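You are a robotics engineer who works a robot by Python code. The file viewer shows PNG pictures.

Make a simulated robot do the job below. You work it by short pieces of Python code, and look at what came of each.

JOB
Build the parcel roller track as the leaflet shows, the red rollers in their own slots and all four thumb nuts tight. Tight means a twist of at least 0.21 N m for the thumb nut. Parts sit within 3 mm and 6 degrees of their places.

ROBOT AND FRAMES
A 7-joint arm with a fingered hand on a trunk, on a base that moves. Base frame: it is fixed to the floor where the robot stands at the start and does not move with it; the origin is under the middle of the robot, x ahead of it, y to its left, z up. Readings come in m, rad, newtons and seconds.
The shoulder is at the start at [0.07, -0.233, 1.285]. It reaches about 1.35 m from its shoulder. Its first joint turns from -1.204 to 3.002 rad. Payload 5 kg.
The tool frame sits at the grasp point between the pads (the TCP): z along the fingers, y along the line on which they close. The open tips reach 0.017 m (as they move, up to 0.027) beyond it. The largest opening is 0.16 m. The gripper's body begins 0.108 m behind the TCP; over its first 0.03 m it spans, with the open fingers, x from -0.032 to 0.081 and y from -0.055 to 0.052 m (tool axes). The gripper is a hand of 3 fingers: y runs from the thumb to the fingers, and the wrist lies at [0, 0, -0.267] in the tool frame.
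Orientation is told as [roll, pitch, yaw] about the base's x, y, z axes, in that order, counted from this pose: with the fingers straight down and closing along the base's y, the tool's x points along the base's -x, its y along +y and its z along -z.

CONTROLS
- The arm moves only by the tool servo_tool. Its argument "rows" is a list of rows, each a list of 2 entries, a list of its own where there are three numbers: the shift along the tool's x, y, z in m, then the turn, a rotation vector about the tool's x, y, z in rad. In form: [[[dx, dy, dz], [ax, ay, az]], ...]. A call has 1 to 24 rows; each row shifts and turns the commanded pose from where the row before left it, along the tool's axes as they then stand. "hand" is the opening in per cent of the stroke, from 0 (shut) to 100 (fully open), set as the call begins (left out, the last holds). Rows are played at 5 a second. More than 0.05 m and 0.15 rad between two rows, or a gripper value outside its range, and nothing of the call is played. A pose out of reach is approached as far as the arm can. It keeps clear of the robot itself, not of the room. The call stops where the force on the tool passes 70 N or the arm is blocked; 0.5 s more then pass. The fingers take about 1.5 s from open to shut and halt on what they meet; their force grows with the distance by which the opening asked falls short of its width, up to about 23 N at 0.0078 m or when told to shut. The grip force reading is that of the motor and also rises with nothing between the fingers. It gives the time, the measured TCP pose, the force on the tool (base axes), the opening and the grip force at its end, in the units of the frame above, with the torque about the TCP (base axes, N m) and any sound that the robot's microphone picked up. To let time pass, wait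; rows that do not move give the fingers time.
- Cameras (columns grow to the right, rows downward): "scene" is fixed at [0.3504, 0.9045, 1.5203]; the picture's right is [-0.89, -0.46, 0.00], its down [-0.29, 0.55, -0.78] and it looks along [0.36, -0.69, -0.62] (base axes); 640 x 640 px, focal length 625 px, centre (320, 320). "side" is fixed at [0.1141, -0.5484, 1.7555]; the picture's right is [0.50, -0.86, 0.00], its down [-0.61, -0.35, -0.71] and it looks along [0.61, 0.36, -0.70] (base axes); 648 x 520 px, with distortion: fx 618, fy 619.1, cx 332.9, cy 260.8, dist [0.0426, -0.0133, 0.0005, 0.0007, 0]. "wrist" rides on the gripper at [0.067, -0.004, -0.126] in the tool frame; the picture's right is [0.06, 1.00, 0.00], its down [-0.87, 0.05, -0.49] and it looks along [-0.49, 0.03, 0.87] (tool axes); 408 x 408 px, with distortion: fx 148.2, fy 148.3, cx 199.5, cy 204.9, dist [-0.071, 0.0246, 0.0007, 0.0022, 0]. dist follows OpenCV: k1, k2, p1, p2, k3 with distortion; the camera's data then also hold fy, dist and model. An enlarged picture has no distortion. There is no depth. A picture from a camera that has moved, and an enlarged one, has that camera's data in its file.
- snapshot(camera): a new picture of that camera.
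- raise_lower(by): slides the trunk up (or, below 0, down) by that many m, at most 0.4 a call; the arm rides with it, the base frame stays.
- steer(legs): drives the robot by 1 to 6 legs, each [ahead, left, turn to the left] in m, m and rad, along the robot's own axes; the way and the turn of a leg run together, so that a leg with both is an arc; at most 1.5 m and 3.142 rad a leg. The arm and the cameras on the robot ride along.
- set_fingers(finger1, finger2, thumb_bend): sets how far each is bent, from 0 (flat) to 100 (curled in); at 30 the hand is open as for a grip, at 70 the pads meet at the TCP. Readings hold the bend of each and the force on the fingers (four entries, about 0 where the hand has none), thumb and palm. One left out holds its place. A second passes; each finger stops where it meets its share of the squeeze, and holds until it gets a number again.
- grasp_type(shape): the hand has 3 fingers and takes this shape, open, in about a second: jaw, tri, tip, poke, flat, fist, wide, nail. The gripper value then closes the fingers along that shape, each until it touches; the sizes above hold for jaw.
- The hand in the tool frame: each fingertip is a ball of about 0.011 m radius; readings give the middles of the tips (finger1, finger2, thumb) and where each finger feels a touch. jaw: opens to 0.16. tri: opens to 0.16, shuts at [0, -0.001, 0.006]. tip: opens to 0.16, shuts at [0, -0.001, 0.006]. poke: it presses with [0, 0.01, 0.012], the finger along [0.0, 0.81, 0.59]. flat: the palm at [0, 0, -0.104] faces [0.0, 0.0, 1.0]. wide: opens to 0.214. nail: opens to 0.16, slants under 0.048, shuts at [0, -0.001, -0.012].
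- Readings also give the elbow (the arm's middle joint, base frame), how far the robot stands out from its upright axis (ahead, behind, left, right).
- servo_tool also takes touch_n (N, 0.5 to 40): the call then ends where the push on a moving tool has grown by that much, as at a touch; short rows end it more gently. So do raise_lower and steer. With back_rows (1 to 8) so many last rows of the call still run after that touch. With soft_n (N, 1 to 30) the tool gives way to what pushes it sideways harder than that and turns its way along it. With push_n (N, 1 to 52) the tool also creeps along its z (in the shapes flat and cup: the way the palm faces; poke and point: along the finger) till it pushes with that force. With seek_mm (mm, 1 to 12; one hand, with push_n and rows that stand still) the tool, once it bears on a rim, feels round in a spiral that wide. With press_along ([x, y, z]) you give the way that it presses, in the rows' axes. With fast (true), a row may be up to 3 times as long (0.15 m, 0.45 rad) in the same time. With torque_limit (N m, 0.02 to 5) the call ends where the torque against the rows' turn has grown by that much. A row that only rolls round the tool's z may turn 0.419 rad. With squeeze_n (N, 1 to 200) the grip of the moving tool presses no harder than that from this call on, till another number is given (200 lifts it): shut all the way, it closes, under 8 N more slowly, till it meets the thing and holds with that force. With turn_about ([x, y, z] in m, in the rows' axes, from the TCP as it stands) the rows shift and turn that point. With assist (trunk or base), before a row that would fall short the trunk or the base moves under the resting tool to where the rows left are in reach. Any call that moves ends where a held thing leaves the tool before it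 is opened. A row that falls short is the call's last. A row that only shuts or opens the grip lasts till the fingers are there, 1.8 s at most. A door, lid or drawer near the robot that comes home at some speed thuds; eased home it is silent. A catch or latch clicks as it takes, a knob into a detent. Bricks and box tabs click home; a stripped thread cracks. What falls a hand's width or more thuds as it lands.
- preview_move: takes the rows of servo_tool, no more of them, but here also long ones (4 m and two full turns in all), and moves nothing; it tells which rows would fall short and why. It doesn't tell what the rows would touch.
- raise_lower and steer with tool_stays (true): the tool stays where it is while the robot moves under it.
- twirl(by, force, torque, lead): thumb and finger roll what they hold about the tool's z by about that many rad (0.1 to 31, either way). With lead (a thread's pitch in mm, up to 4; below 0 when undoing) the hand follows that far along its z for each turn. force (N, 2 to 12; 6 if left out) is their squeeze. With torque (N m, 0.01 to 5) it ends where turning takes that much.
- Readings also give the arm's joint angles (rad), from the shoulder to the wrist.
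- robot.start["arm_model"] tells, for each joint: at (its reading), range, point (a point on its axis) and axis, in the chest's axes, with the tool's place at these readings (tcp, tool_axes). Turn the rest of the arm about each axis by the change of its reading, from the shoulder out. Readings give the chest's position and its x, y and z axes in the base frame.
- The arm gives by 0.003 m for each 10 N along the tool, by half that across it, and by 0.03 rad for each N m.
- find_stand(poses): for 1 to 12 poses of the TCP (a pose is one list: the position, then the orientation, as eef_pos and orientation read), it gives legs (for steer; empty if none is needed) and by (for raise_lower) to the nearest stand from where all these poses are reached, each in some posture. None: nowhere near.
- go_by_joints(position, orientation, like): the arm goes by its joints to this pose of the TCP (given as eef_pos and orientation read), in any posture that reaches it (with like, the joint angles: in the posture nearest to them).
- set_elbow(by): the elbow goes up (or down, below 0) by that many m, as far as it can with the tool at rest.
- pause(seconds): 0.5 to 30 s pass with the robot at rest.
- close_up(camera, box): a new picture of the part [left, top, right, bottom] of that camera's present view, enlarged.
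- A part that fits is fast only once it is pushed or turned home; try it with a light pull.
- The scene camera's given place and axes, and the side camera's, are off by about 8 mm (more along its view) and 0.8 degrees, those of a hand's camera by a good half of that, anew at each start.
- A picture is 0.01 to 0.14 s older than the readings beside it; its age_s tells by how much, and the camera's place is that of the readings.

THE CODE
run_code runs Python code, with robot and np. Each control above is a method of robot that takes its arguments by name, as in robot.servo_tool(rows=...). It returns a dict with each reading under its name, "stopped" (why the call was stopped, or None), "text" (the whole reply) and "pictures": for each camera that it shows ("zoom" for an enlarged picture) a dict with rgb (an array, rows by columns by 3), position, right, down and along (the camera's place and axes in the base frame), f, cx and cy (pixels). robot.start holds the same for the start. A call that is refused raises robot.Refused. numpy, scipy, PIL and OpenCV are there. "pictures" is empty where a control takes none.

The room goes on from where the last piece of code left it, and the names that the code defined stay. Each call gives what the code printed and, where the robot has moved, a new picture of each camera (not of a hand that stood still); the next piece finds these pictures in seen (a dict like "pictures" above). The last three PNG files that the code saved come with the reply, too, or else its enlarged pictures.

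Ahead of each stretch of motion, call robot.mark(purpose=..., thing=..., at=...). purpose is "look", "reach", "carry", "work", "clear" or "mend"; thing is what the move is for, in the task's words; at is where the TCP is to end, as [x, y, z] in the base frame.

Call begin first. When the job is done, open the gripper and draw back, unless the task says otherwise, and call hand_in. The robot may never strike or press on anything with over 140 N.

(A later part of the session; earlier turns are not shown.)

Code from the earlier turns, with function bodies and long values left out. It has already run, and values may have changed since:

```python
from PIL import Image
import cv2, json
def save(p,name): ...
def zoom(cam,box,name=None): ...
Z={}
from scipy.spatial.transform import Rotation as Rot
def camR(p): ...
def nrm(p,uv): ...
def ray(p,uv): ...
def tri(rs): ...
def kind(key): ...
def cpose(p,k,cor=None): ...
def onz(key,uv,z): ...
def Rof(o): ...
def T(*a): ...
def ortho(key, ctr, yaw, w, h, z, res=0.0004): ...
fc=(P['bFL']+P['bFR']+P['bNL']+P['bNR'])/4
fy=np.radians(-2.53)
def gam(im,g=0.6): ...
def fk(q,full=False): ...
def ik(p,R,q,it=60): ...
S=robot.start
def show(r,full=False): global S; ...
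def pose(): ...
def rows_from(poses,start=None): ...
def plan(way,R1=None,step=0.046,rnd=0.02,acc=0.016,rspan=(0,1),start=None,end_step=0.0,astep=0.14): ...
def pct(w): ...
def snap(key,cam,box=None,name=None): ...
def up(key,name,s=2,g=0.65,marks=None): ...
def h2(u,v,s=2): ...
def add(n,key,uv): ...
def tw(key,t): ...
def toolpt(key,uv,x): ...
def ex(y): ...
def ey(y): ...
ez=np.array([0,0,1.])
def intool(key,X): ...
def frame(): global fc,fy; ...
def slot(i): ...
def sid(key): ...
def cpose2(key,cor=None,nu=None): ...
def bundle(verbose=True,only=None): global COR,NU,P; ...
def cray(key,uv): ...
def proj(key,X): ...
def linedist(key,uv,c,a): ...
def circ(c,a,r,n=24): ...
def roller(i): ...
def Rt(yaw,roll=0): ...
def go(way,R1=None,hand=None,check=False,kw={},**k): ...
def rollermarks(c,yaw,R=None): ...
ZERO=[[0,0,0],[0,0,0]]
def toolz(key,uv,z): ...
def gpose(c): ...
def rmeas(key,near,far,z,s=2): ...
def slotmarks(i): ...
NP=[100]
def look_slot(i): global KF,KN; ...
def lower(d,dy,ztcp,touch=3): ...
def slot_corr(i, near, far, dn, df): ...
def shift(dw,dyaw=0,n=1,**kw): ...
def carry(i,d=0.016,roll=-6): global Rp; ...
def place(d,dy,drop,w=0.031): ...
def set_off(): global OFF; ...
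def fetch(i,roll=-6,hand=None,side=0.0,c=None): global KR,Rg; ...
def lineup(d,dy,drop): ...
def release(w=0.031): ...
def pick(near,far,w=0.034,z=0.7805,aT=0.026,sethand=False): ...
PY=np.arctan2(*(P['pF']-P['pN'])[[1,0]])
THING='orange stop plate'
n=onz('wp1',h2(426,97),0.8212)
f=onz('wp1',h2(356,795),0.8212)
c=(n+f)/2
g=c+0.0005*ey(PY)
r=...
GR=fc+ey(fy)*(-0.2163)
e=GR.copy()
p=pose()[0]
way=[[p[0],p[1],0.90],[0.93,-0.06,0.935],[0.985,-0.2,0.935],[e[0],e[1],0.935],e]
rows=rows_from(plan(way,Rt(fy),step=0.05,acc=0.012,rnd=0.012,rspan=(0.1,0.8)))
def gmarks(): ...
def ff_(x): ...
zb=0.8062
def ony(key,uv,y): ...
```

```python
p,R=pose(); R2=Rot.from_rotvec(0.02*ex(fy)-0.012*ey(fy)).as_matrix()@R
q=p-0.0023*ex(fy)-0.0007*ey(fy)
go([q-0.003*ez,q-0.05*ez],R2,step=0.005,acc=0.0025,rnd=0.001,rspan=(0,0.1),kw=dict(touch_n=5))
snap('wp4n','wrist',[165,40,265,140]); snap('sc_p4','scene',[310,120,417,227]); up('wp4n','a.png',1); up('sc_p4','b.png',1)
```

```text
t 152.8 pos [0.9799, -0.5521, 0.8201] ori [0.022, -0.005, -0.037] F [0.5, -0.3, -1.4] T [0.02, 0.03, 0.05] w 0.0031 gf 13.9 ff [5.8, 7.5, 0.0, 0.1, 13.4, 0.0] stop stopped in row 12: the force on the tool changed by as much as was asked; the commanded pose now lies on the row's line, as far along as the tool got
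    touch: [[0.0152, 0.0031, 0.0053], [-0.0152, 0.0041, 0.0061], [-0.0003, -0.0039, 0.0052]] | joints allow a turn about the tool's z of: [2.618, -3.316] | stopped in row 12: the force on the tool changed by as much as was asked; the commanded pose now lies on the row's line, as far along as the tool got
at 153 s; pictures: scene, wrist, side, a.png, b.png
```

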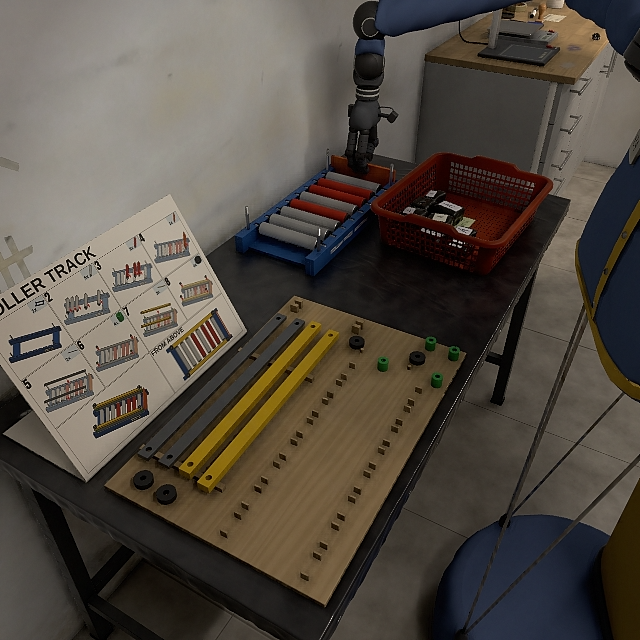

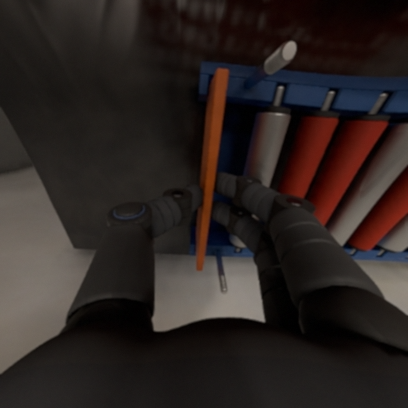

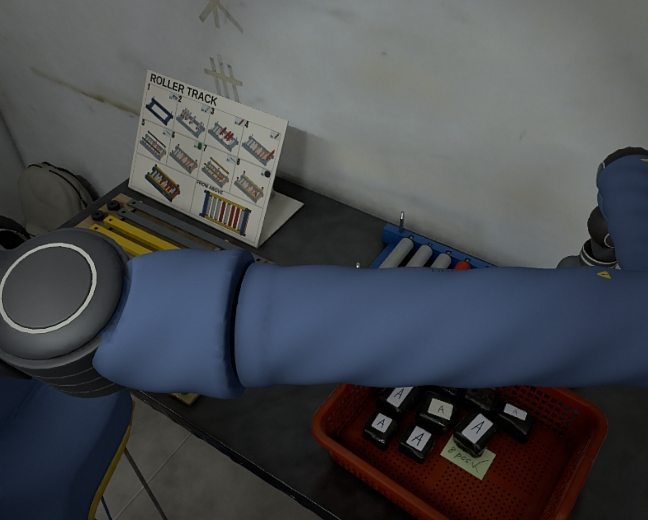

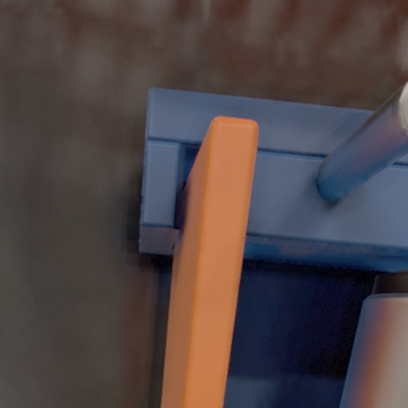

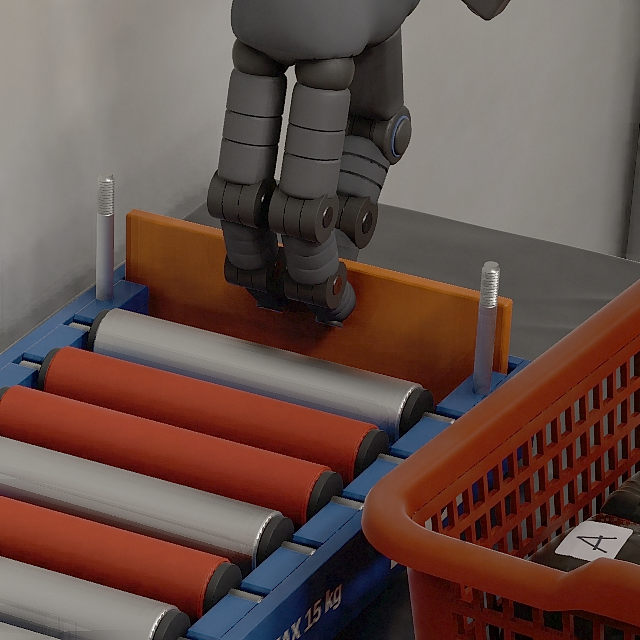

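```python
robot.mark(purpose='clear',thing=THING,at=(pose()[0]+0.05*ez).tolist())
show(robot.servo_tool(rows=[ZERO],hand=pct(0.024)))
def onx(key,uv,x):
    o,d=cray(key,uv); return o+d*(x-(o-fc)@ex(fy))/(d@ex(fy))
print('groove floor',ff_(onx('sd_B',(402,208),0.0846)),'rail bottom',ff_(onx('sd_B',(410,233),0.0846)))
snap('w_h','wrist',[60,150,360,340]); snap('sc_h','scene',[310,70,417,177]); up('w_h','a.png',2); up('sc_h','b.png',1)
snap('sc_p5','scene',[310,120,417,227]); up('sc_p5','c.png',1)
print('hole',[onz('w_y2',uv,0.7843) for uv in [(139,168),(190,160),(170,138),(158,191),(102,98),(76,214)]])
```

```text
t 154.0 pos [0.9797, -0.5524, 0.8201] ori [0.022, -0.007, -0.037] F [-0.2, 0.7, 0.1] T [0.0, -0.01, 0.04] w 0.024 gf 0.2 ff [0.0, 0.0, 0.1, 0.1, 0.0, 0.0] stop None
    mean force: [0.09, 0.12, 0.11] | joints allow a turn about the tool's z of: [2.618, -3.316]
groove floor [  84.6 -213.   767.3] rail bottom [  84.6 -220.2  754.2]
hole [array([0.7515, 0.0921, 0.7843]), array([0.7496, 0.1015, 0.7843]), array([0.7458, 0.0965, 0.7843]), array([0.7556, 0.0969, 0.7843]), array([0.7394, 0.0819, 0.7843]), array([0.7607, 0.0818, 0.7843])]
at 154 s; pictures: scene, wrist, side, a.png, b.png, c.png
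```

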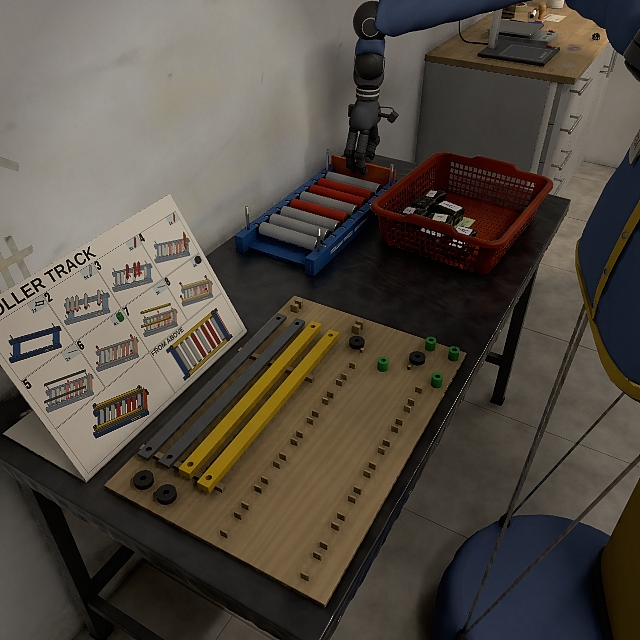

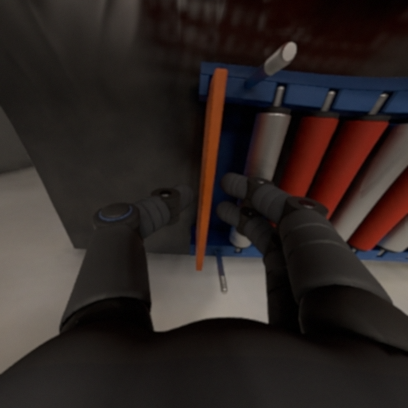

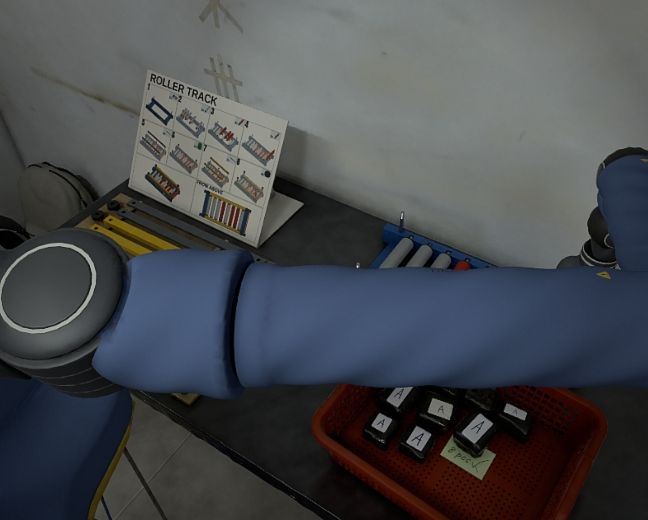

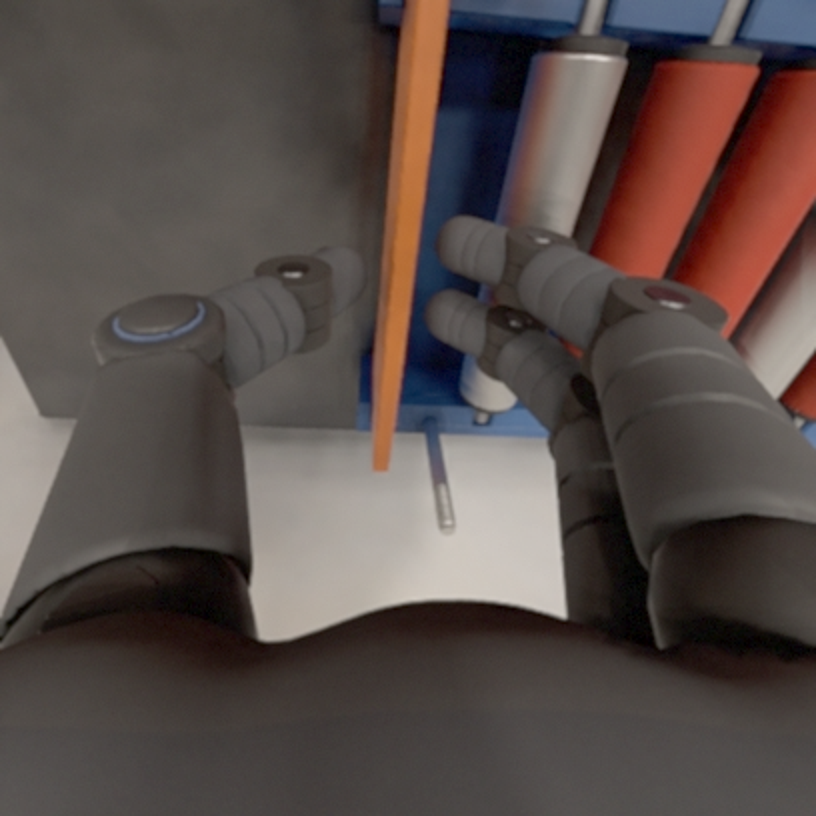

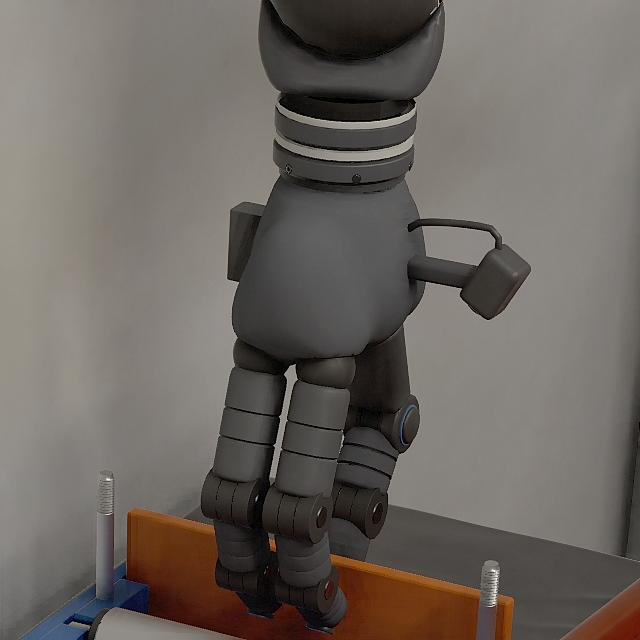

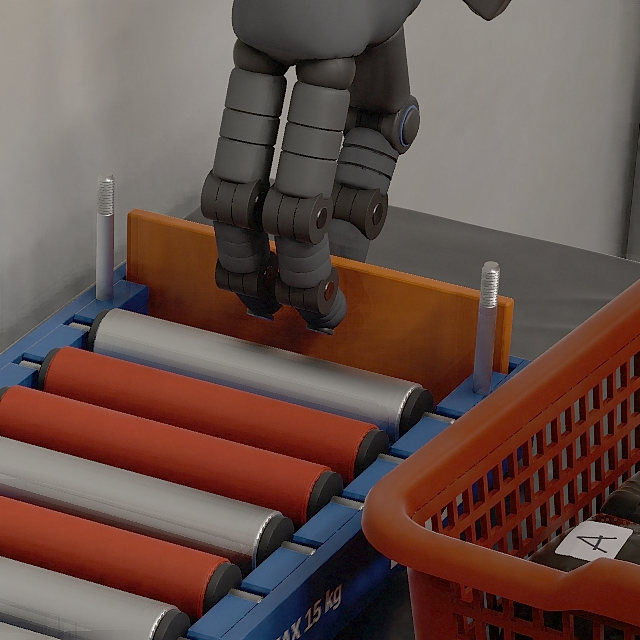

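```python
for a,b in [((410,425),(159,313)),((322,517),(667,293)),((377,513),(293,266)),((329,592),(540,236))]:
    x,e_=T(('sc_h',a),('w_h',h2(*b))); print(intool('w_h',x),e_)
print('thumb mcp edge',toolpt('w_h',h2(93,345),0.017),toolpt('w_h',h2(226,325),0.017),'pip edge',toolpt('w_h',h2(727,318),0.027))
a,b=onz('sc_base',(375,78),0),onz('sc_base',(150,638),0); print('tiles',np.degrees(np.arctan2(*(b-a)[[0,1]])))
print('wall',[ff_(T(('sc_L',u),('sd_L',v))[0]) for u,v in [((70,132),(411,65)),((18,103),(376,12))]])
print('table far edge',[ff_(onz(k,uv,0.7505)) for k,uv in [('sc_B',(306,84)),('sd_B',(648,215)),('sd_A',(110,0)),('w_h',h2(300,427))]])
print('basket',[ff_(onz('sd_K',uv,0.862)) for uv in [(225,83),(300,112),(420,178),(600,270)]],[ff_(onz('sc_K',uv,0.858)) for uv in [(33,295),(80,250),(130,210)]])
def barc(n): 
    c=(P[n+'L']+P[n+'R'])/2; v=P[n+'L']-P[n+'R']; return c,np.arctan2(-v[0],v[1])
for n in ('g1','g2','y1','y2'): print(n,barc(n)[0],np.degrees(barc(n)[1]))
c,yw=barc('g1'); p=pose()[0]
for s in (-1,1):
    way=[[p[0],p[1],0.88],[0.985,-0.1,0.885],[c[0],c[1]-0.05,0.87],[c[0],c[1],0.80]]
    rows=rows_from(plan(way,Rt(yw+s*np.pi/2),step=0.06,acc=0.014,rspan=(0.15,0.85))); print(len(rows),robot.preview_move(rows=rows)['text'])
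```

```text
[ 0.0135 -0.0591 -0.0512] [0.6 0.6]
[ 0.0264  0.0563 -0.0505] [0.7 0.7]
[ 0.0114 -0.0353 -0.017 ] [0.9 0.9]
[ 0.0251  0.0419 -0.0107] [0.3 0.3]
thumb mcp edge [ 0.017  -0.0622 -0.068 ] [ 0.017  -0.0407 -0.0587] pip edge [ 0.027   0.0622 -0.0601]
tiles 2.5347591833209586
wall [array([171.9, 688.6, 981.9]), array([ 170.8,  721.2, 1024.3])]
table far edge [array([ 154.8, -446.1,  750.5]), array([ 157.2, -308.9,  750.5]), array([157.2, 406.8, 750.5]), array([ 154.6, -271.3,  750.5])]
basket [array([-158.7,   37.8,  862. ]), array([-152.7,  -35.1,  862. ]), array([-163.3, -153.3,  862. ]), array([-170.9, -309.9,  862. ])] [array([-153.6,   48.5,  858. ]), array([-152.3,  -41.2,  858. ]), array([-157.1, -131.3,  858. ])]
g1 [0.8728 0.2824 0.7783] -1.3957893916317852
g2 [0.8335 0.2796 0.7783] -1.699454971677855
y1 [0.7956 0.2796 0.7843] -1.0785786618786182
y2 [0.7551 0.2873 0.7843] -1.441666695351101
20 would fall short: row 16, 17, 18, 19, 20 (row 16: joint 5, 7 at its end (1 is at the shoulder); short by 0.052 m and 0.105 rad; another posture of the arm reaches the last pose; with assist the robot looks for a place from which the rows are in reach)
fingertips at the last pose, as now bent (base frame): [[0.897, 0.297, 0.791], [0.896, 0.267, 0.792], [0.851, 0.284, 0.792]]
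20 every row is in reach
fingertips at the last pose, as now bent (base frame): [[0.852, 0.269, 0.791], [0.853, 0.299, 0.791], [0.898, 0.282, 0.792]]
at 154 s; pictures: scene, wrist, side
```

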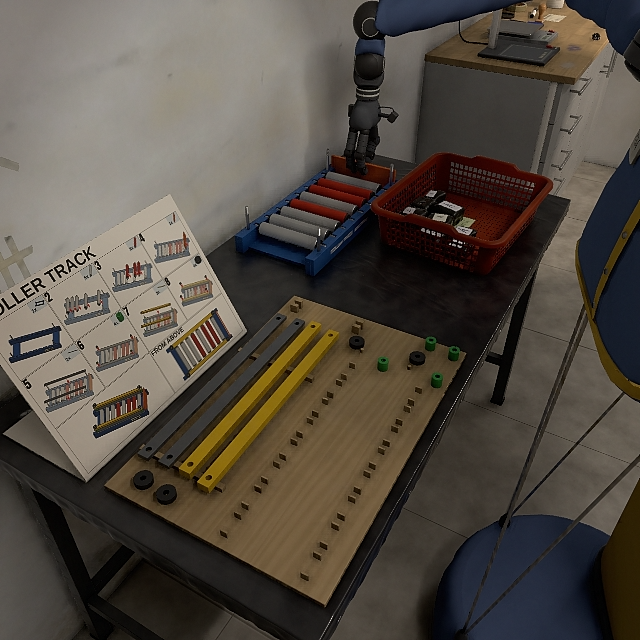

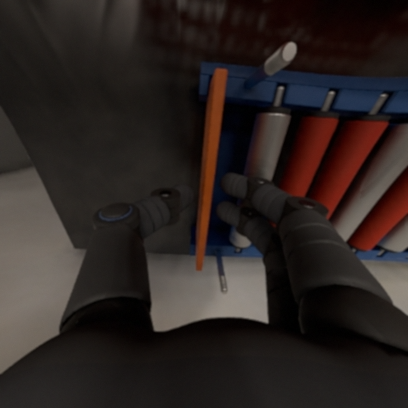

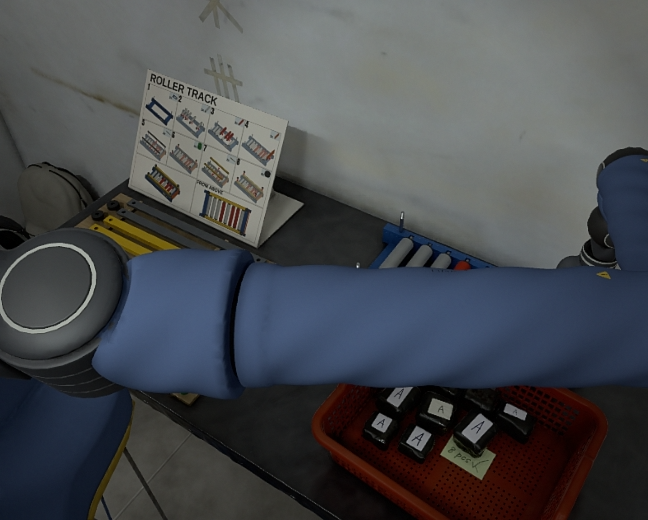

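```python
def ikw(p,R,dz,q):
    Rb=np.array(S['chest axes']).T; ob=np.array(S['chest position'])+[0,0,dz]
    return ik(Rb.T@(np.array(p)-ob),Rb.T@R,q,it=80)
print(S['chest position'],S['trunk travel left (down, up)'],S['joint angles'])
kk=[('g1-',[0.873,0.282,0.78],-1.595),('g1-hi',[0.88,0.28,0.88],-1.595),('y2-',[0.755,0.287,0.78],-1.595),('y2-hi',[0.755,0.287,0.86],-1.595),('far-',[1.085,-0.339,0.87],-1.61),('near-',[0.893,-0.33,0.87],-1.61),('s4',[0.53,0.024,0.775],0),('s4hi',[0.53,0.024,0.85],0),('n1',[0.85,0.517,0.775],0),('FR',[1.077,-0.528,0.89],0)]
for dz in (0,0.08,0.14,0.18,0.22):
    out=[]
    for n,p_,yw in kk:
        q,e_,m=ikw(p_,Rt(yw),dz,[1.4,0.3,-1.2,1.5,-1.1,0.3,2.4 if yw<-1 else 1.3])
        out.append('%s %s'%(n,('%.2f/j%d/e%.2f'%(m.min(),m.argmin()+1,q[3])) if e_<0.002 else 'X%.3f'%e_))
    print(dz,out)
```

```text
[0.1817, 0.0523, 1.3046] [-0.695, 0.245] [1.904, 1.445, -2.22, 1.491, -1.241, 0.077, 0.386]
0 ['g1- X0.049', 'g1-hi X0.070', 'y2- X0.130', 'y2-hi X0.154', 'far- 0.11/j5/e1.45', 'near- 0.04/j5/e1.98', 's4 X0.039', 's4hi X0.109', 'n1 0.24/j5/e1.17', 'FR 0.06/j5/e1.25']
0.08 ['g1- X0.023', 'g1-hi X0.050', 'y2- X0.096', 'y2-hi X0.130', 'far- 0.18/j5/e1.40', 'near- 0.15/j5/e1.92', 's4 0.07/j4/e2.44', 's4hi X0.034', 'n1 0.23/j5/e1.06', 'FR 0.15/j5/e1.21']
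0.14 ['g1- X0.002', 'g1-hi X0.033', 'y2- X0.064', 'y2-hi X0.105', 'far- 0.22/j5/e1.34', 'near- 0.23/j5/e1.86', 's4 0.18/j4/e2.33', 's4hi 0.05/j4/e2.47', 'n1 0.22/j5/e0.94', 'FR 0.22/j5/e1.16']
0.18 ['g1- 0.06/j7/e1.39', 'g1-hi X0.019', 'y2- X0.040', 'y2-hi X0.086', 'far- 0.25/j5/e1.29', 'near- 0.28/j5/e1.82', 's4 0.23/j5/e2.25', 's4hi 0.12/j4/e2.40', 'n1 0.22/j5/e0.84', 'FR 0.27/j5/e1.12']
0.22 ['g1- 0.13/j5/e1.31', 'g1-hi X0.006', 'y2- X0.017', 'y2-hi X0.064', 'far- 0.28/j5/e1.24', 'near- 0.32/j5/e1.76', 's4 0.25/j5/e2.17', 's4hi 0.19/j4/e2.32', 'n1 0.21/j2/e0.72', 'FR 0.31/j5/e1.06']
at 154 s; pictures: none, as the robot has not moved
```

```python
def ikb(p,R,b,q):
    Rb=Rot.from_euler('z',0.301+b[2]).as_matrix(); ob=np.array([0.181+b[0],0.058+b[1],1.3046+b[3]])
    return ik(Rb.T@(np.array(p)-ob),Rb.T@R,q,it=50)
kk=[('g2hi',[0.834,0.28,0.83],-1.595),('y1hi',[0.796,0.28,0.83],-1.595),('y2hi',[0.755,0.287,0.83],-1.595),('far',[1.085,-0.339,0.87],-1.61),('s4',[0.53,0.024,0.775],0),('s4hi',[0.53,0.024,0.83],0),('n1',[0.85,0.517,0.775],0),('FRlo',[1.077,-0.528,0.845],0)]
for b in [(0,0,0,0.22),(0,0.08,0,0.2),(0,0.14,0,0.2),(-0.03,0.1,0,0.2),(0,0.14,-0.15,0.2),(0.03,0.2,-0.15,0.2),(0.0,0.2,-0.3,0.2),(0,0.14,0,0.23),(0.02,0.26,-0.3,0.22)]:
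    out=[]
    for n,p_,yw in kk:
        q,e_,m=ikb(p_,Rt(yw),b,[1.4,0.3,-1.2,1.5,-1.1,0.3,2.4 if yw<-1 else 1.3])
        out.append('%s %s'%(n,('%.2f/j%d/e%.2f'%(m.min(),m.argmin()+1,q[3])) if e_<0.002 else 'X%.3f'%e_))
    print(b,out)
LT=T(('sc0',(167,194)),('sd0',(288.5,121)))[0];LR=T(('sc0',(247,331)),('sd0',(257,247)))[0];LL=T(('sc0',(86,482)),('sd0',(128,186)))[0]
LN=np.cross(LL-LR,LT-LR);LN/=np.linalg.norm(LN); print(LT,LR,LL,LN)
print('leaflet x at y=.28',[(z,round(LR[0]-(LN[1]*(0.28-LR[1])+LN[2]*(z-LR[2]))/LN[0],4)) for z in (0.775,0.792,0.83,0.9)])
print('support ends',T(('sc_P2',(133,104)),('sd_P2',(427,98))),T(('sc_P2',(372,240)),('sd_P2',(129,307))))
print('bar thickness',T(('sc_P4',(108,257)),('sd_P4',(357,134))),onx('sd_P4',(358,150),(T(('sc_P4',(108,257)),('sd_P4',(357,134)))[0]-fc)@ex(fy)))
```

```text
(0, 0, 0, 0.22) ['g2hi X0.006', 'y1hi X0.024', 'y2hi X0.044', 'far 0.28/j5/e1.23', 's4 0.26/j5/e2.17', 's4hi 0.23/j5/e2.28', 'n1 0.21/j2/e0.74', 'FRlo 0.36/j5/e0.97']
(0, 0.08, 0, 0.2) ['g2hi X0.012', 'y1hi X0.031', 'y2hi X0.053', 'far 0.28/j5/e1.17', 's4 0.25/j4/e2.26', 's4hi 0.14/j4/e2.37', 'n1 0.26/j5/e1.08', 'FRlo 0.34/j5/e0.82']
(0, 0.14, 0, 0.2) ['g2hi X0.006', 'y1hi X0.024', 'y2hi X0.047', 'far 0.29/j5/e1.09', 's4 0.23/j4/e2.28', 's4hi 0.12/j4/e2.39', 'n1 0.28/j5/e1.24', 'FRlo 0.34/j5/e0.61']
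(-0.03, 0.1, 0, 0.2) ['g2hi 0.01/j7/e1.62', 'y1hi X0.014', 'y2hi X0.036', 'far 0.28/j5/e1.04', 's4 0.28/j4/e2.24', 's4hi 0.17/j4/e2.35', 'n1 0.27/j5/e1.06', 'FRlo 0.33/j5/e0.58']
(0, 0.14, -0.15, 0.2) ['g2hi 0.03/j7/e1.65', 'y1hi X0.010', 'y2hi X0.031', 'far 0.27/j5/e0.99', 's4 0.27/j4/e2.24', 's4hi 0.16/j4/e2.35', 'n1 0.25/j5/e1.11', 'FRlo 0.33/j5/e0.44']
(0.03, 0.2, -0.15, 0.2) ['g2hi 0.01/j7/e1.78', 'y1hi X0.014', 'y2hi X0.037', 'far 0.28/j5/e1.01', 's4 0.23/j4/e2.28', 's4hi 0.12/j4/e2.39', 'n1 0.27/j5/e1.32', 'FRlo 0.35/j4/e0.38']
(0.0, 0.2, -0.3, 0.2) ['g2hi 0.13/j7/e1.63', 'y1hi 0.06/j7/e1.71', 'y2hi X0.006', 'far 0.25/j5/e0.72', 's4 0.31/j4/e2.21', 's4hi 0.20/j4/e2.31', 'n1 0.24/j5/e1.13', 'FRlo X0.063']
(0, 0.14, 0, 0.23) ['g2hi 0.03/j7/e1.69', 'y1hi X0.009', 'y2hi X0.030', 'far 0.32/j5/e1.05', 's4 0.29/j4/e2.22', 's4hi 0.18/j4/e2.33', 'n1 0.28/j5/e1.18', 'FRlo 0.38/j5/e0.52']
(0.02, 0.26, -0.3, 0.22) ['g2hi 0.18/j7/e1.69', 'y1hi 0.11/j7/e1.78', 'y2hi 0.03/j7/e1.85', 'far 0.27/j5/e0.62', 's4 0.33/j4/e2.19', 's4hi 0.22/j4/e2.29', 'n1 0.27/j5/e1.27', 'FRlo X0.156']
[1.0707 0.1284 1.0142] [0.9169 0.1338 0.7573] [0.9357 0.5539 0.757 ] [ 0.8569 -0.0388 -0.514 ]
leaflet x at y=.28 [(0.775, np.float64(0.9341)), (0.792, np.float64(0.9443)), (0.83, np.float64(0.9671)), (0.9, np.float64(1.0091))]
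support ends (array([0.8973, 0.463 , 0.7701]), array([0.2, 0.2])) (array([0.738 , 0.4762, 0.7707]), array([0.1, 0.1]))
bar thickness (array([0.8581, 0.0788, 0.7784]), array([0.8, 0.8])) [0.8581 0.0787 0.7703]
at 154 s; pictures: none, as the robot has not moved
```

```python
robot.mark(purpose='clear',thing=THING,at=(pose()[0]+0.23*ez).tolist())
show(robot.raise_lower(by=0.23)); print(S['trunk travel left (down, up)'],S['joint angles'])
p=pose()[0]
for n,dx in (('g1',0),('g2',0),('y1',0)):
    c,yw=barc(n)
    way=[[0.96,-0.15,0.93],[c[0],c[1]-0.08,0.83],[c[0],c[1],0.80],[c[0],c[1],0.78]]
    rows=rows_from(plan(way,Rt(yw-np.pi/2),step=0.07,acc=0.014,rspan=(0.05,0.8))); print(n,len(rows),robot.preview_move(rows=rows)['text'])
```

```text
t 157.2 pos [0.9802, -0.5529, 1.0486] ori [0.022, -0.007, -0.037] F [-0.2, 0.0, -0.6] T [0.01, 0.03, 0.03] w 0.0241 gf 0.1 ff [0.0, 0.0, 0.2, 0.0, 0.0, 0.0] stop None
[-0.925, 0.015] [1.885, 1.449, -2.196, 1.494, -1.246, 0.072, 0.386]
g1 19 every row is in reach
fingertips at the last pose, as now bent (base frame): [[0.897, 0.297, 0.773], [0.896, 0.267, 0.773], [0.851, 0.283, 0.774]]
g2 19 every row is in reach
fingertips at the last pose, as now bent (base frame): [[0.857, 0.294, 0.773], [0.856, 0.264, 0.773], [0.811, 0.281, 0.774]]
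y1 19 every row is in reach
fingertips at the last pose, as now bent (base frame): [[0.82, 0.295, 0.773], [0.819, 0.265, 0.773], [0.773, 0.281, 0.774]]
at 157 s; pictures: scene, wrist, side
```

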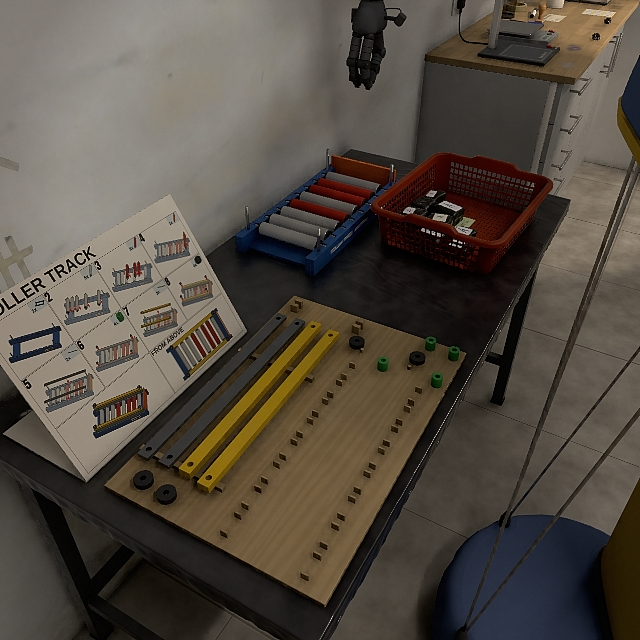

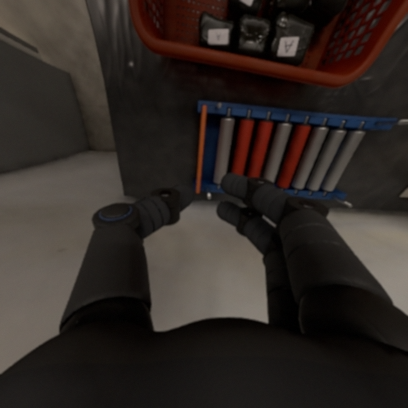

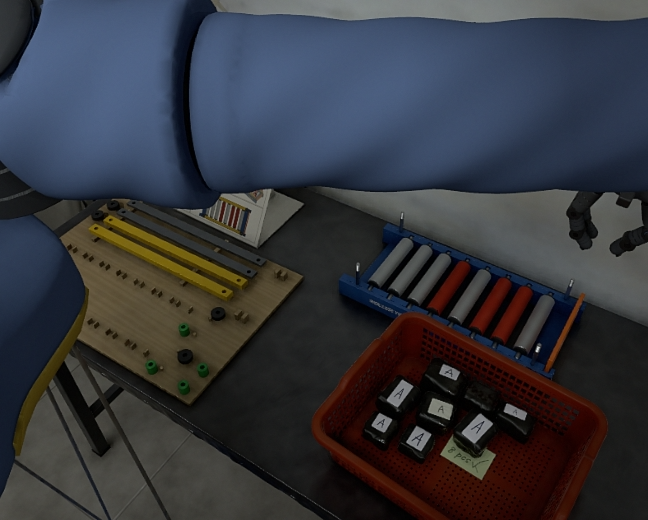

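```python
snap('sd_h','side',[545,175,648,275]); up('sd_h','b.png',1,0.5)
THING='grey bar'
c,yw=barc('g1'); Rb=Rt(yw-np.pi/2); h=c+ex(yw)*0.0035; h[2]=0.802
robot.mark(purpose='reach',thing=THING,at=[c[0]+0.009,c[1],0.78])
go([[0.94,-0.15,0.93],[h[0]-0.005,h[1]-0.07,0.835],[h[0],h[1],0.825],h],Rb,step=0.07,acc=0.012,rspan=(0.05,0.8),rnd=0.012,check=True); print(h,S['joint angles'])
def barmarks(n,dx=0,ys=(-0.09,-0.05,0.05,0.09,0.189)):
    c,yw=barc(n); return [c+ex(yw)*(a+dx)-ey(yw)*b for a in(-0.011,0.011) for b in ys]
snap('wb1','wrist',[95,60,335,320]); up('wb1','a.png',2,marks=barmarks('g1')+barmarks('g2'))
```

```text
t 162.3 pos [0.8747, 0.2834, 0.8013] ori [-0.001, 0.002, -1.594] F [-0.5, -0.9, 0.0] T [-0.02, -0.01, 0.02] w 0.0245 gf 0.1 ff [0.0, 0.0, 0.1, 0.0, 0.0, 0.1] stop None
    joints allow a turn about the tool's z of: [0.175, -6.283]
[0.8763 0.2823 0.802 ] [1.197, 0.29, -1.791, 1.391, -1.18, -0.297, 2.979]
at 162 s; pictures: scene, wrist, side, b.png, a.png
```

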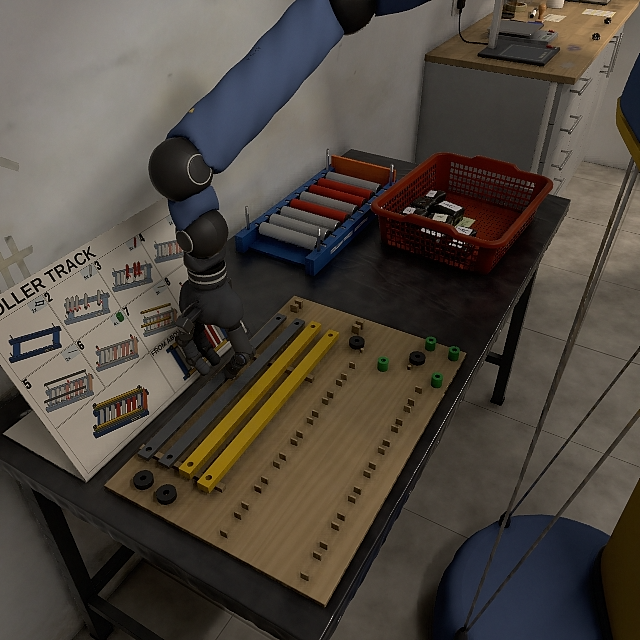

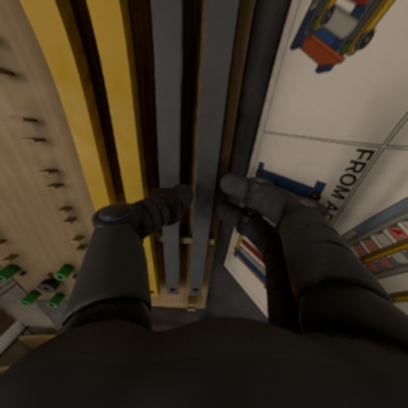

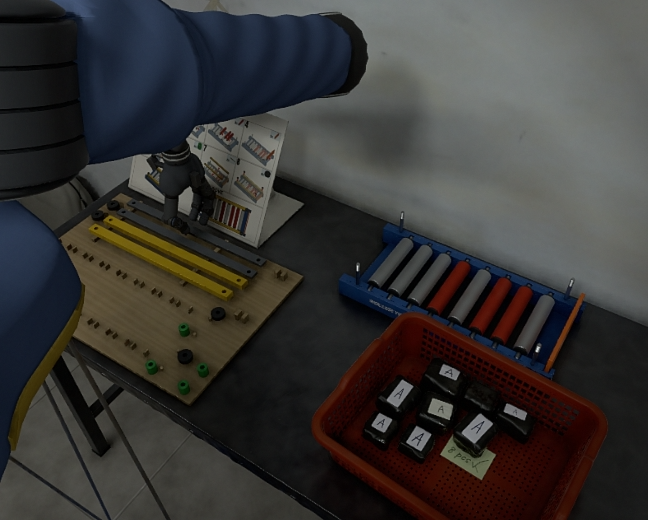

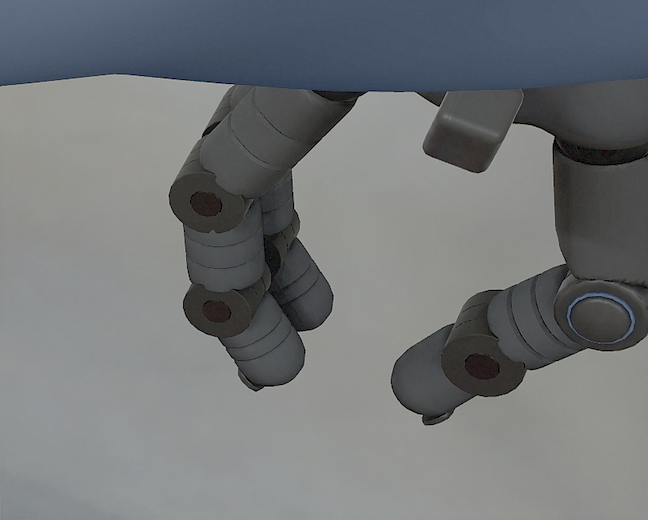

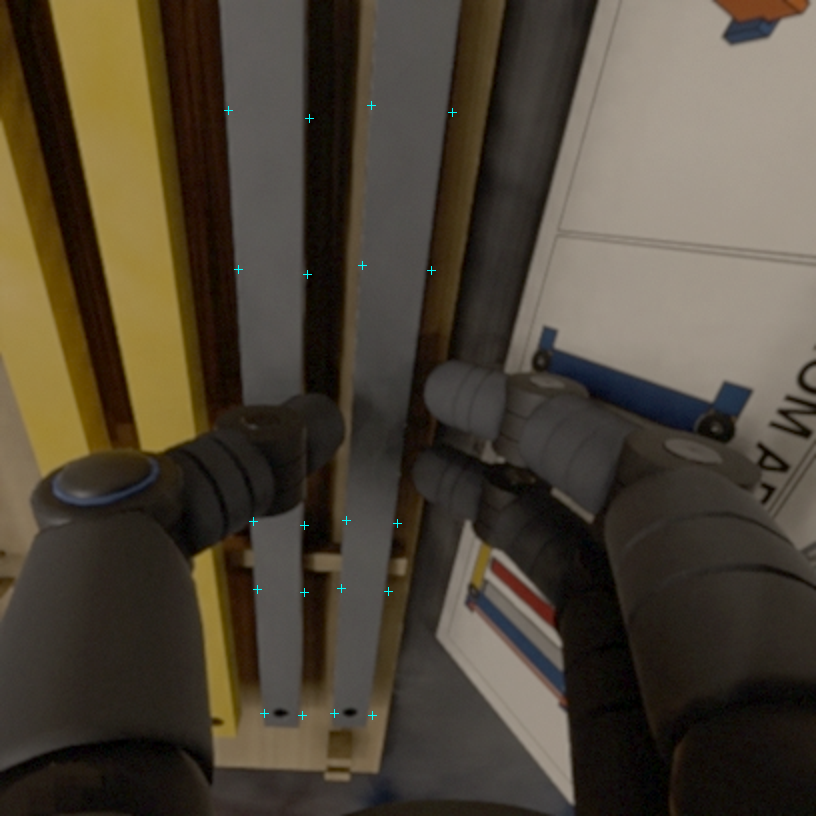

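```python
def at(dx,z): 
    q=c+ex(yw)*(dx-0.0008); q[2]=z; return q
go([at(0.004,0.7925),at(0.008,0.7885),at(0.0095,0.7802)],Rb,step=0.004,acc=0.002,rnd=0.0012,kw=dict(touch_n=8)); print(S['fingertips'])
snap('wb2','wrist',[95,60,335,320]); up('wb2','a.png',2,marks=barmarks('g1',0.008)+barmarks('g2'))
```

```text
t 163.9 pos [0.8836, 0.2797, 0.7807] ori [0.0, -0.005, -1.602] F [-0.8, 0.3, 1.5] T [-0.03, -0.02, -0.03] w 0.0243 gf 0.1 ff [0.0, 0.0, 0.0, 0.0, 0.7, 0.0] stop None
    touch: [-, -, [0.0006, -0.0176, 0.0037]] | joints allow a turn about the tool's z of: [0.175, -6.283]
[[0.015, 0.022, 0.0066], [-0.0147, 0.0223, 0.0062], [-0.0001, -0.0242, 0.0048]]
at 164 s; pictures: scene, wrist, side, a.png
```

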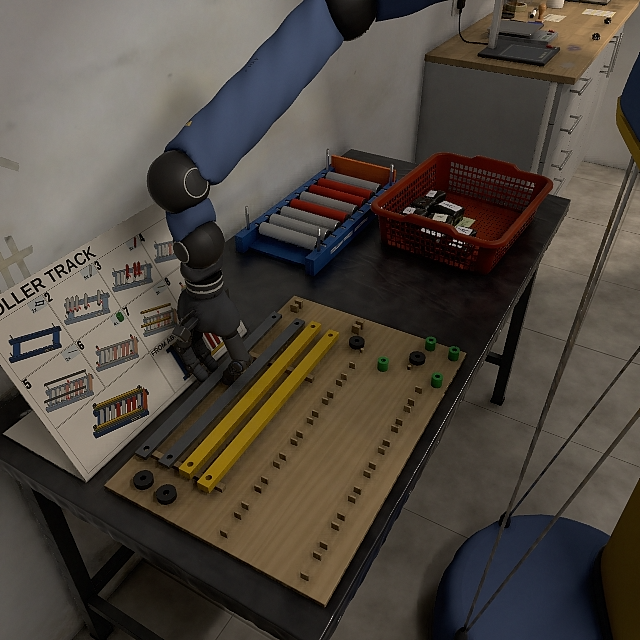

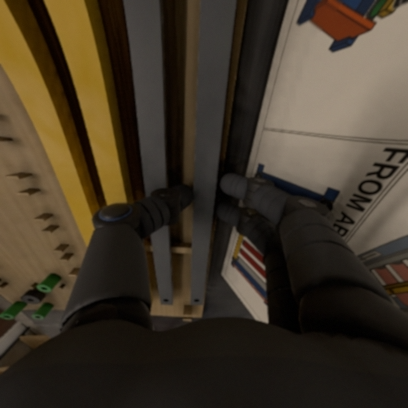

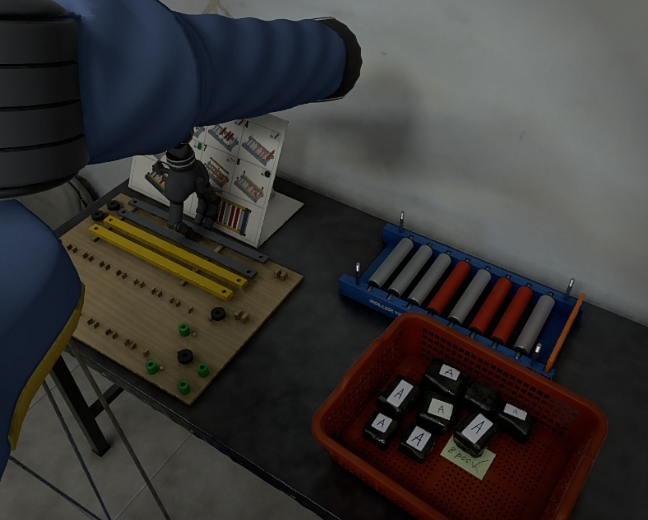

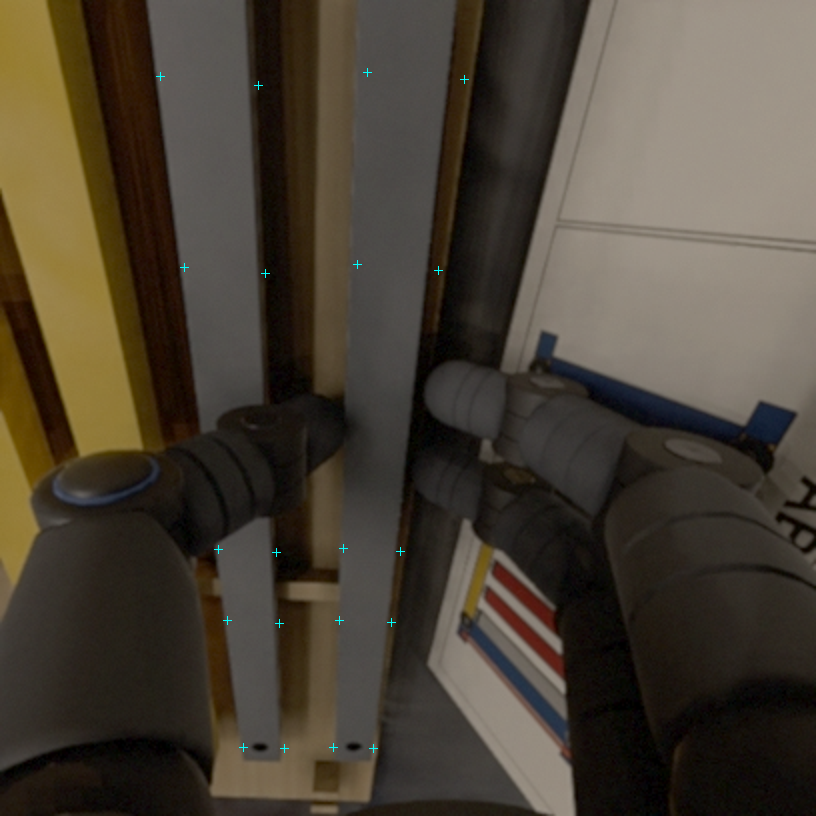

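```python
shift([0,0.0008,-0.0012])
r=show(robot.servo_tool(rows=[ZERO,ZERO],hand=0,squeeze_n=15)); print(S['fingertips'])
if r['finger forces'][4]<10: r=show(robot.servo_tool(rows=[ZERO,ZERO]))
def rail(side): 
    c=(P['t%sL'%side]+P['t%sR'%side])/2; return c
def barway(side,ztcp,back):
    p=pose()[0]; e=rail(side)-ex(fy)*back; e[2]=ztcp
    if side=='F': return [[p[0],p[1],p[2]+0.035],[p[0]+0.005,0.17,0.885],[0.92,-0.10,0.89],[e[0]-0.03,e[1],0.89],e]
    return [[p[0],p[1],p[2]+0.035],[p[0]+0.005,0.17,0.885],[e[0]+0.005,-0.10,0.89],[e[0],e[1],0.89],e]
Rf=Rt(fy-np.pi/2); way=barway('F',0.877,0.007)
rows=rows_from(plan(way,Rf,step=0.049,acc=0.009,rnd=0.014)); print(len(rows),robot.preview_move(rows=rows)['text'])
snap('wb3','wrist',[160,250,240,330]); up('wb3','a.png',1)
```

```text
t 164.3 pos [0.8839, 0.2831, 0.7783] ori [-0.003, -0.007, -1.603] F [-0.8, 0.0, 0.8] T [-0.01, 0.03, 0.01] w 0.024 gf 0.0 ff [0.1, 0.0, 0.1, 0.0, 1.0, 0.1] stop None
    touch: [-, -, [-0.0004, -0.0227, 0.0049]] | joints allow a turn about the tool's z of: [0.175, -6.283]
t 165.6 pos [0.8839, 0.283, 0.7778] ori [-0.001, -0.007, -1.603] F [-0.7, -0.5, 0.2] T [0.0, 0.02, 0.0] w 0.0188 gf 14.9 ff [5.8, 6.8, 0.0, 0.0, 12.7, 0.1] stop None
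    mean force: [0.06, 0.11, 0.36] | touch: [[0.0155, 0.008, 0.0059], [-0.0148, 0.0075, 0.0057], [0.0, -0.0129, 0.0037]] | joints allow a turn about the tool's z of: [0.175, -6.283]
[[0.0149, 0.0159, 0.0066], [-0.015, 0.0151, 0.0067], [0.0002, -0.0229, 0.0038]]
20 every row is in reach
fingertips at the last pose, as now bent (base frame): [[1.097, -0.325, 0.871], [1.096, -0.355, 0.871], [1.059, -0.338, 0.873]]
at 166 s; pictures: scene, wrist, side, a.png
```

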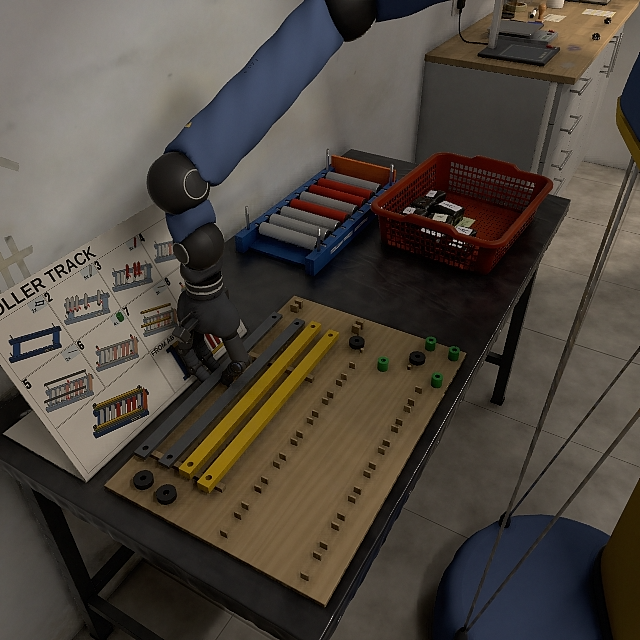

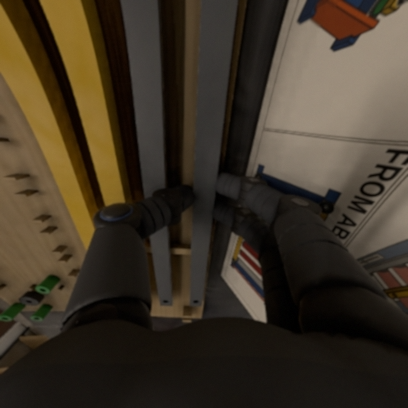

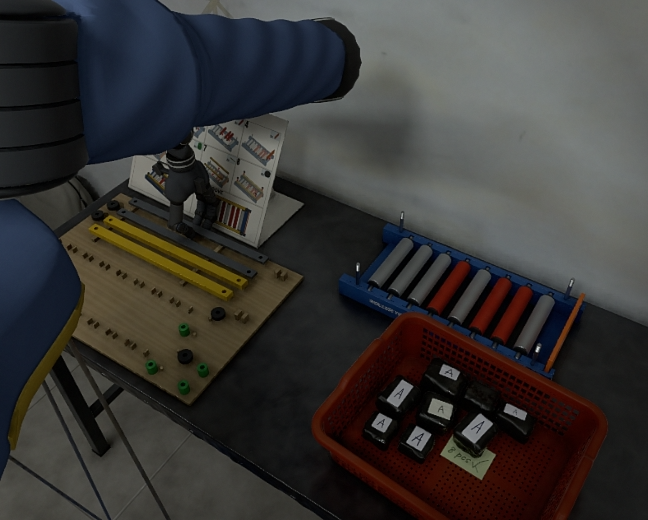

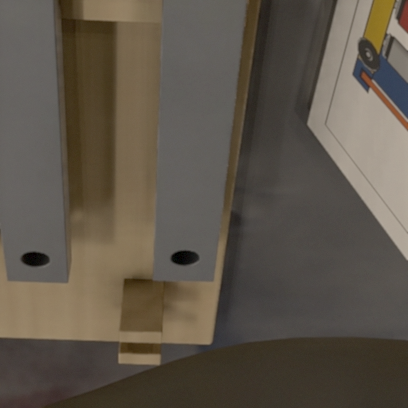

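```python
e=rail('F').copy(); e[2]=0.82
robot.mark(purpose='carry',thing=THING,at=e.tolist())
show(robot.servo_tool(rows=rows)); print(way[-1],S['joint angles'])
def pbox(cam,X,w=108):
    u=proj(cam,X); return [u[0]-w/2,u[1]-w/2*(1 if cam=='sc0' else 0.8),u[0]+w/2,u[1]+w/2*(1 if cam=='sc0' else 0.8)]
def crop(key,X,half,s,g=0.6):
    u=proj(key,X); im=gam(np.asarray(Z[key]['rgb']),g)
    M=np.array([[s,0,half*s-u[0]*s],[0,s,half*s-u[1]*s]],float)
    out=cv2.warpAffine(im,M,(2*half*s,2*half*s),flags=cv2.INTER_CUBIC)
    return out,(key,u[0]-half,u[1]-half,s)
TILES=[]
def sheet(items,name,half=68,s=3,cols=2):
    global TILES
    ims=[];TILES=[]
    for key,X in items:
        o,t=crop(key,X,half,s); ims.append(o); TILES.append(t)
    while len(ims)%cols: ims.append(np.zeros_like(ims[0]))
    Image.fromarray(np.vstack([np.hstack(ims[i:i+cols]) for i in range(0,len(ims),cols)])).save(name)
    global TW,TC; TW=2*half*s; TC=cols
def tp(u,v):
    key,u0,v0,s=TILES[int(v//TW)*TC+int(u//TW)]
    return key,(u0+(u%TW)/s,v0+(v%TW)/s)
def look_bar(side,dz=0.012):
    NP[0]+=1; n=NP[0]; it=[]
    for end in 'LR':
        X=P['t'+side+end]+dz*ez
        snap('sc_b%d%s'%(n,end),'scene',pbox('sc0',X)); snap('sd_b%d%s'%(n,end),'side',pbox('sd0',X))
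        it+=[('sc_b%d%s'%(n,end),X),('sd_b%d%s'%(n,end),X)]
    snap('w_b%d'%n,'wrist',[166,250,234,318]); up('w_b%d'%n,'b.png',2,marks=[P['t'+side+'R']]); sheet(it,'a.png')
    global KB; KB='w_b%d'%n
look_bar('F')
```

```text
t 170.2 pos [1.0792, -0.3388, 0.8768] ori [-0.003, 0.0, -1.609] F [0.1, -0.9, -0.7] T [-0.02, -0.02, 0.0] w 0.0184 gf 15.4 ff [6.2, 6.4, 0.0, 0.0, 12.6, 0.0] stop None
    touch: [[0.015, 0.008, 0.0052], [-0.0151, 0.0073, 0.0069], [0.0001, -0.0129, 0.0044]] | joints allow a turn about the tool's z of: [0.873, -5.411]
[ 1.0778 -0.3385  0.877 ] [1.302, 1.049, -1.813, 1.286, -1.077, -0.003, 2.168]
at 170 s; pictures: scene, wrist, side, b.png, a.png
```

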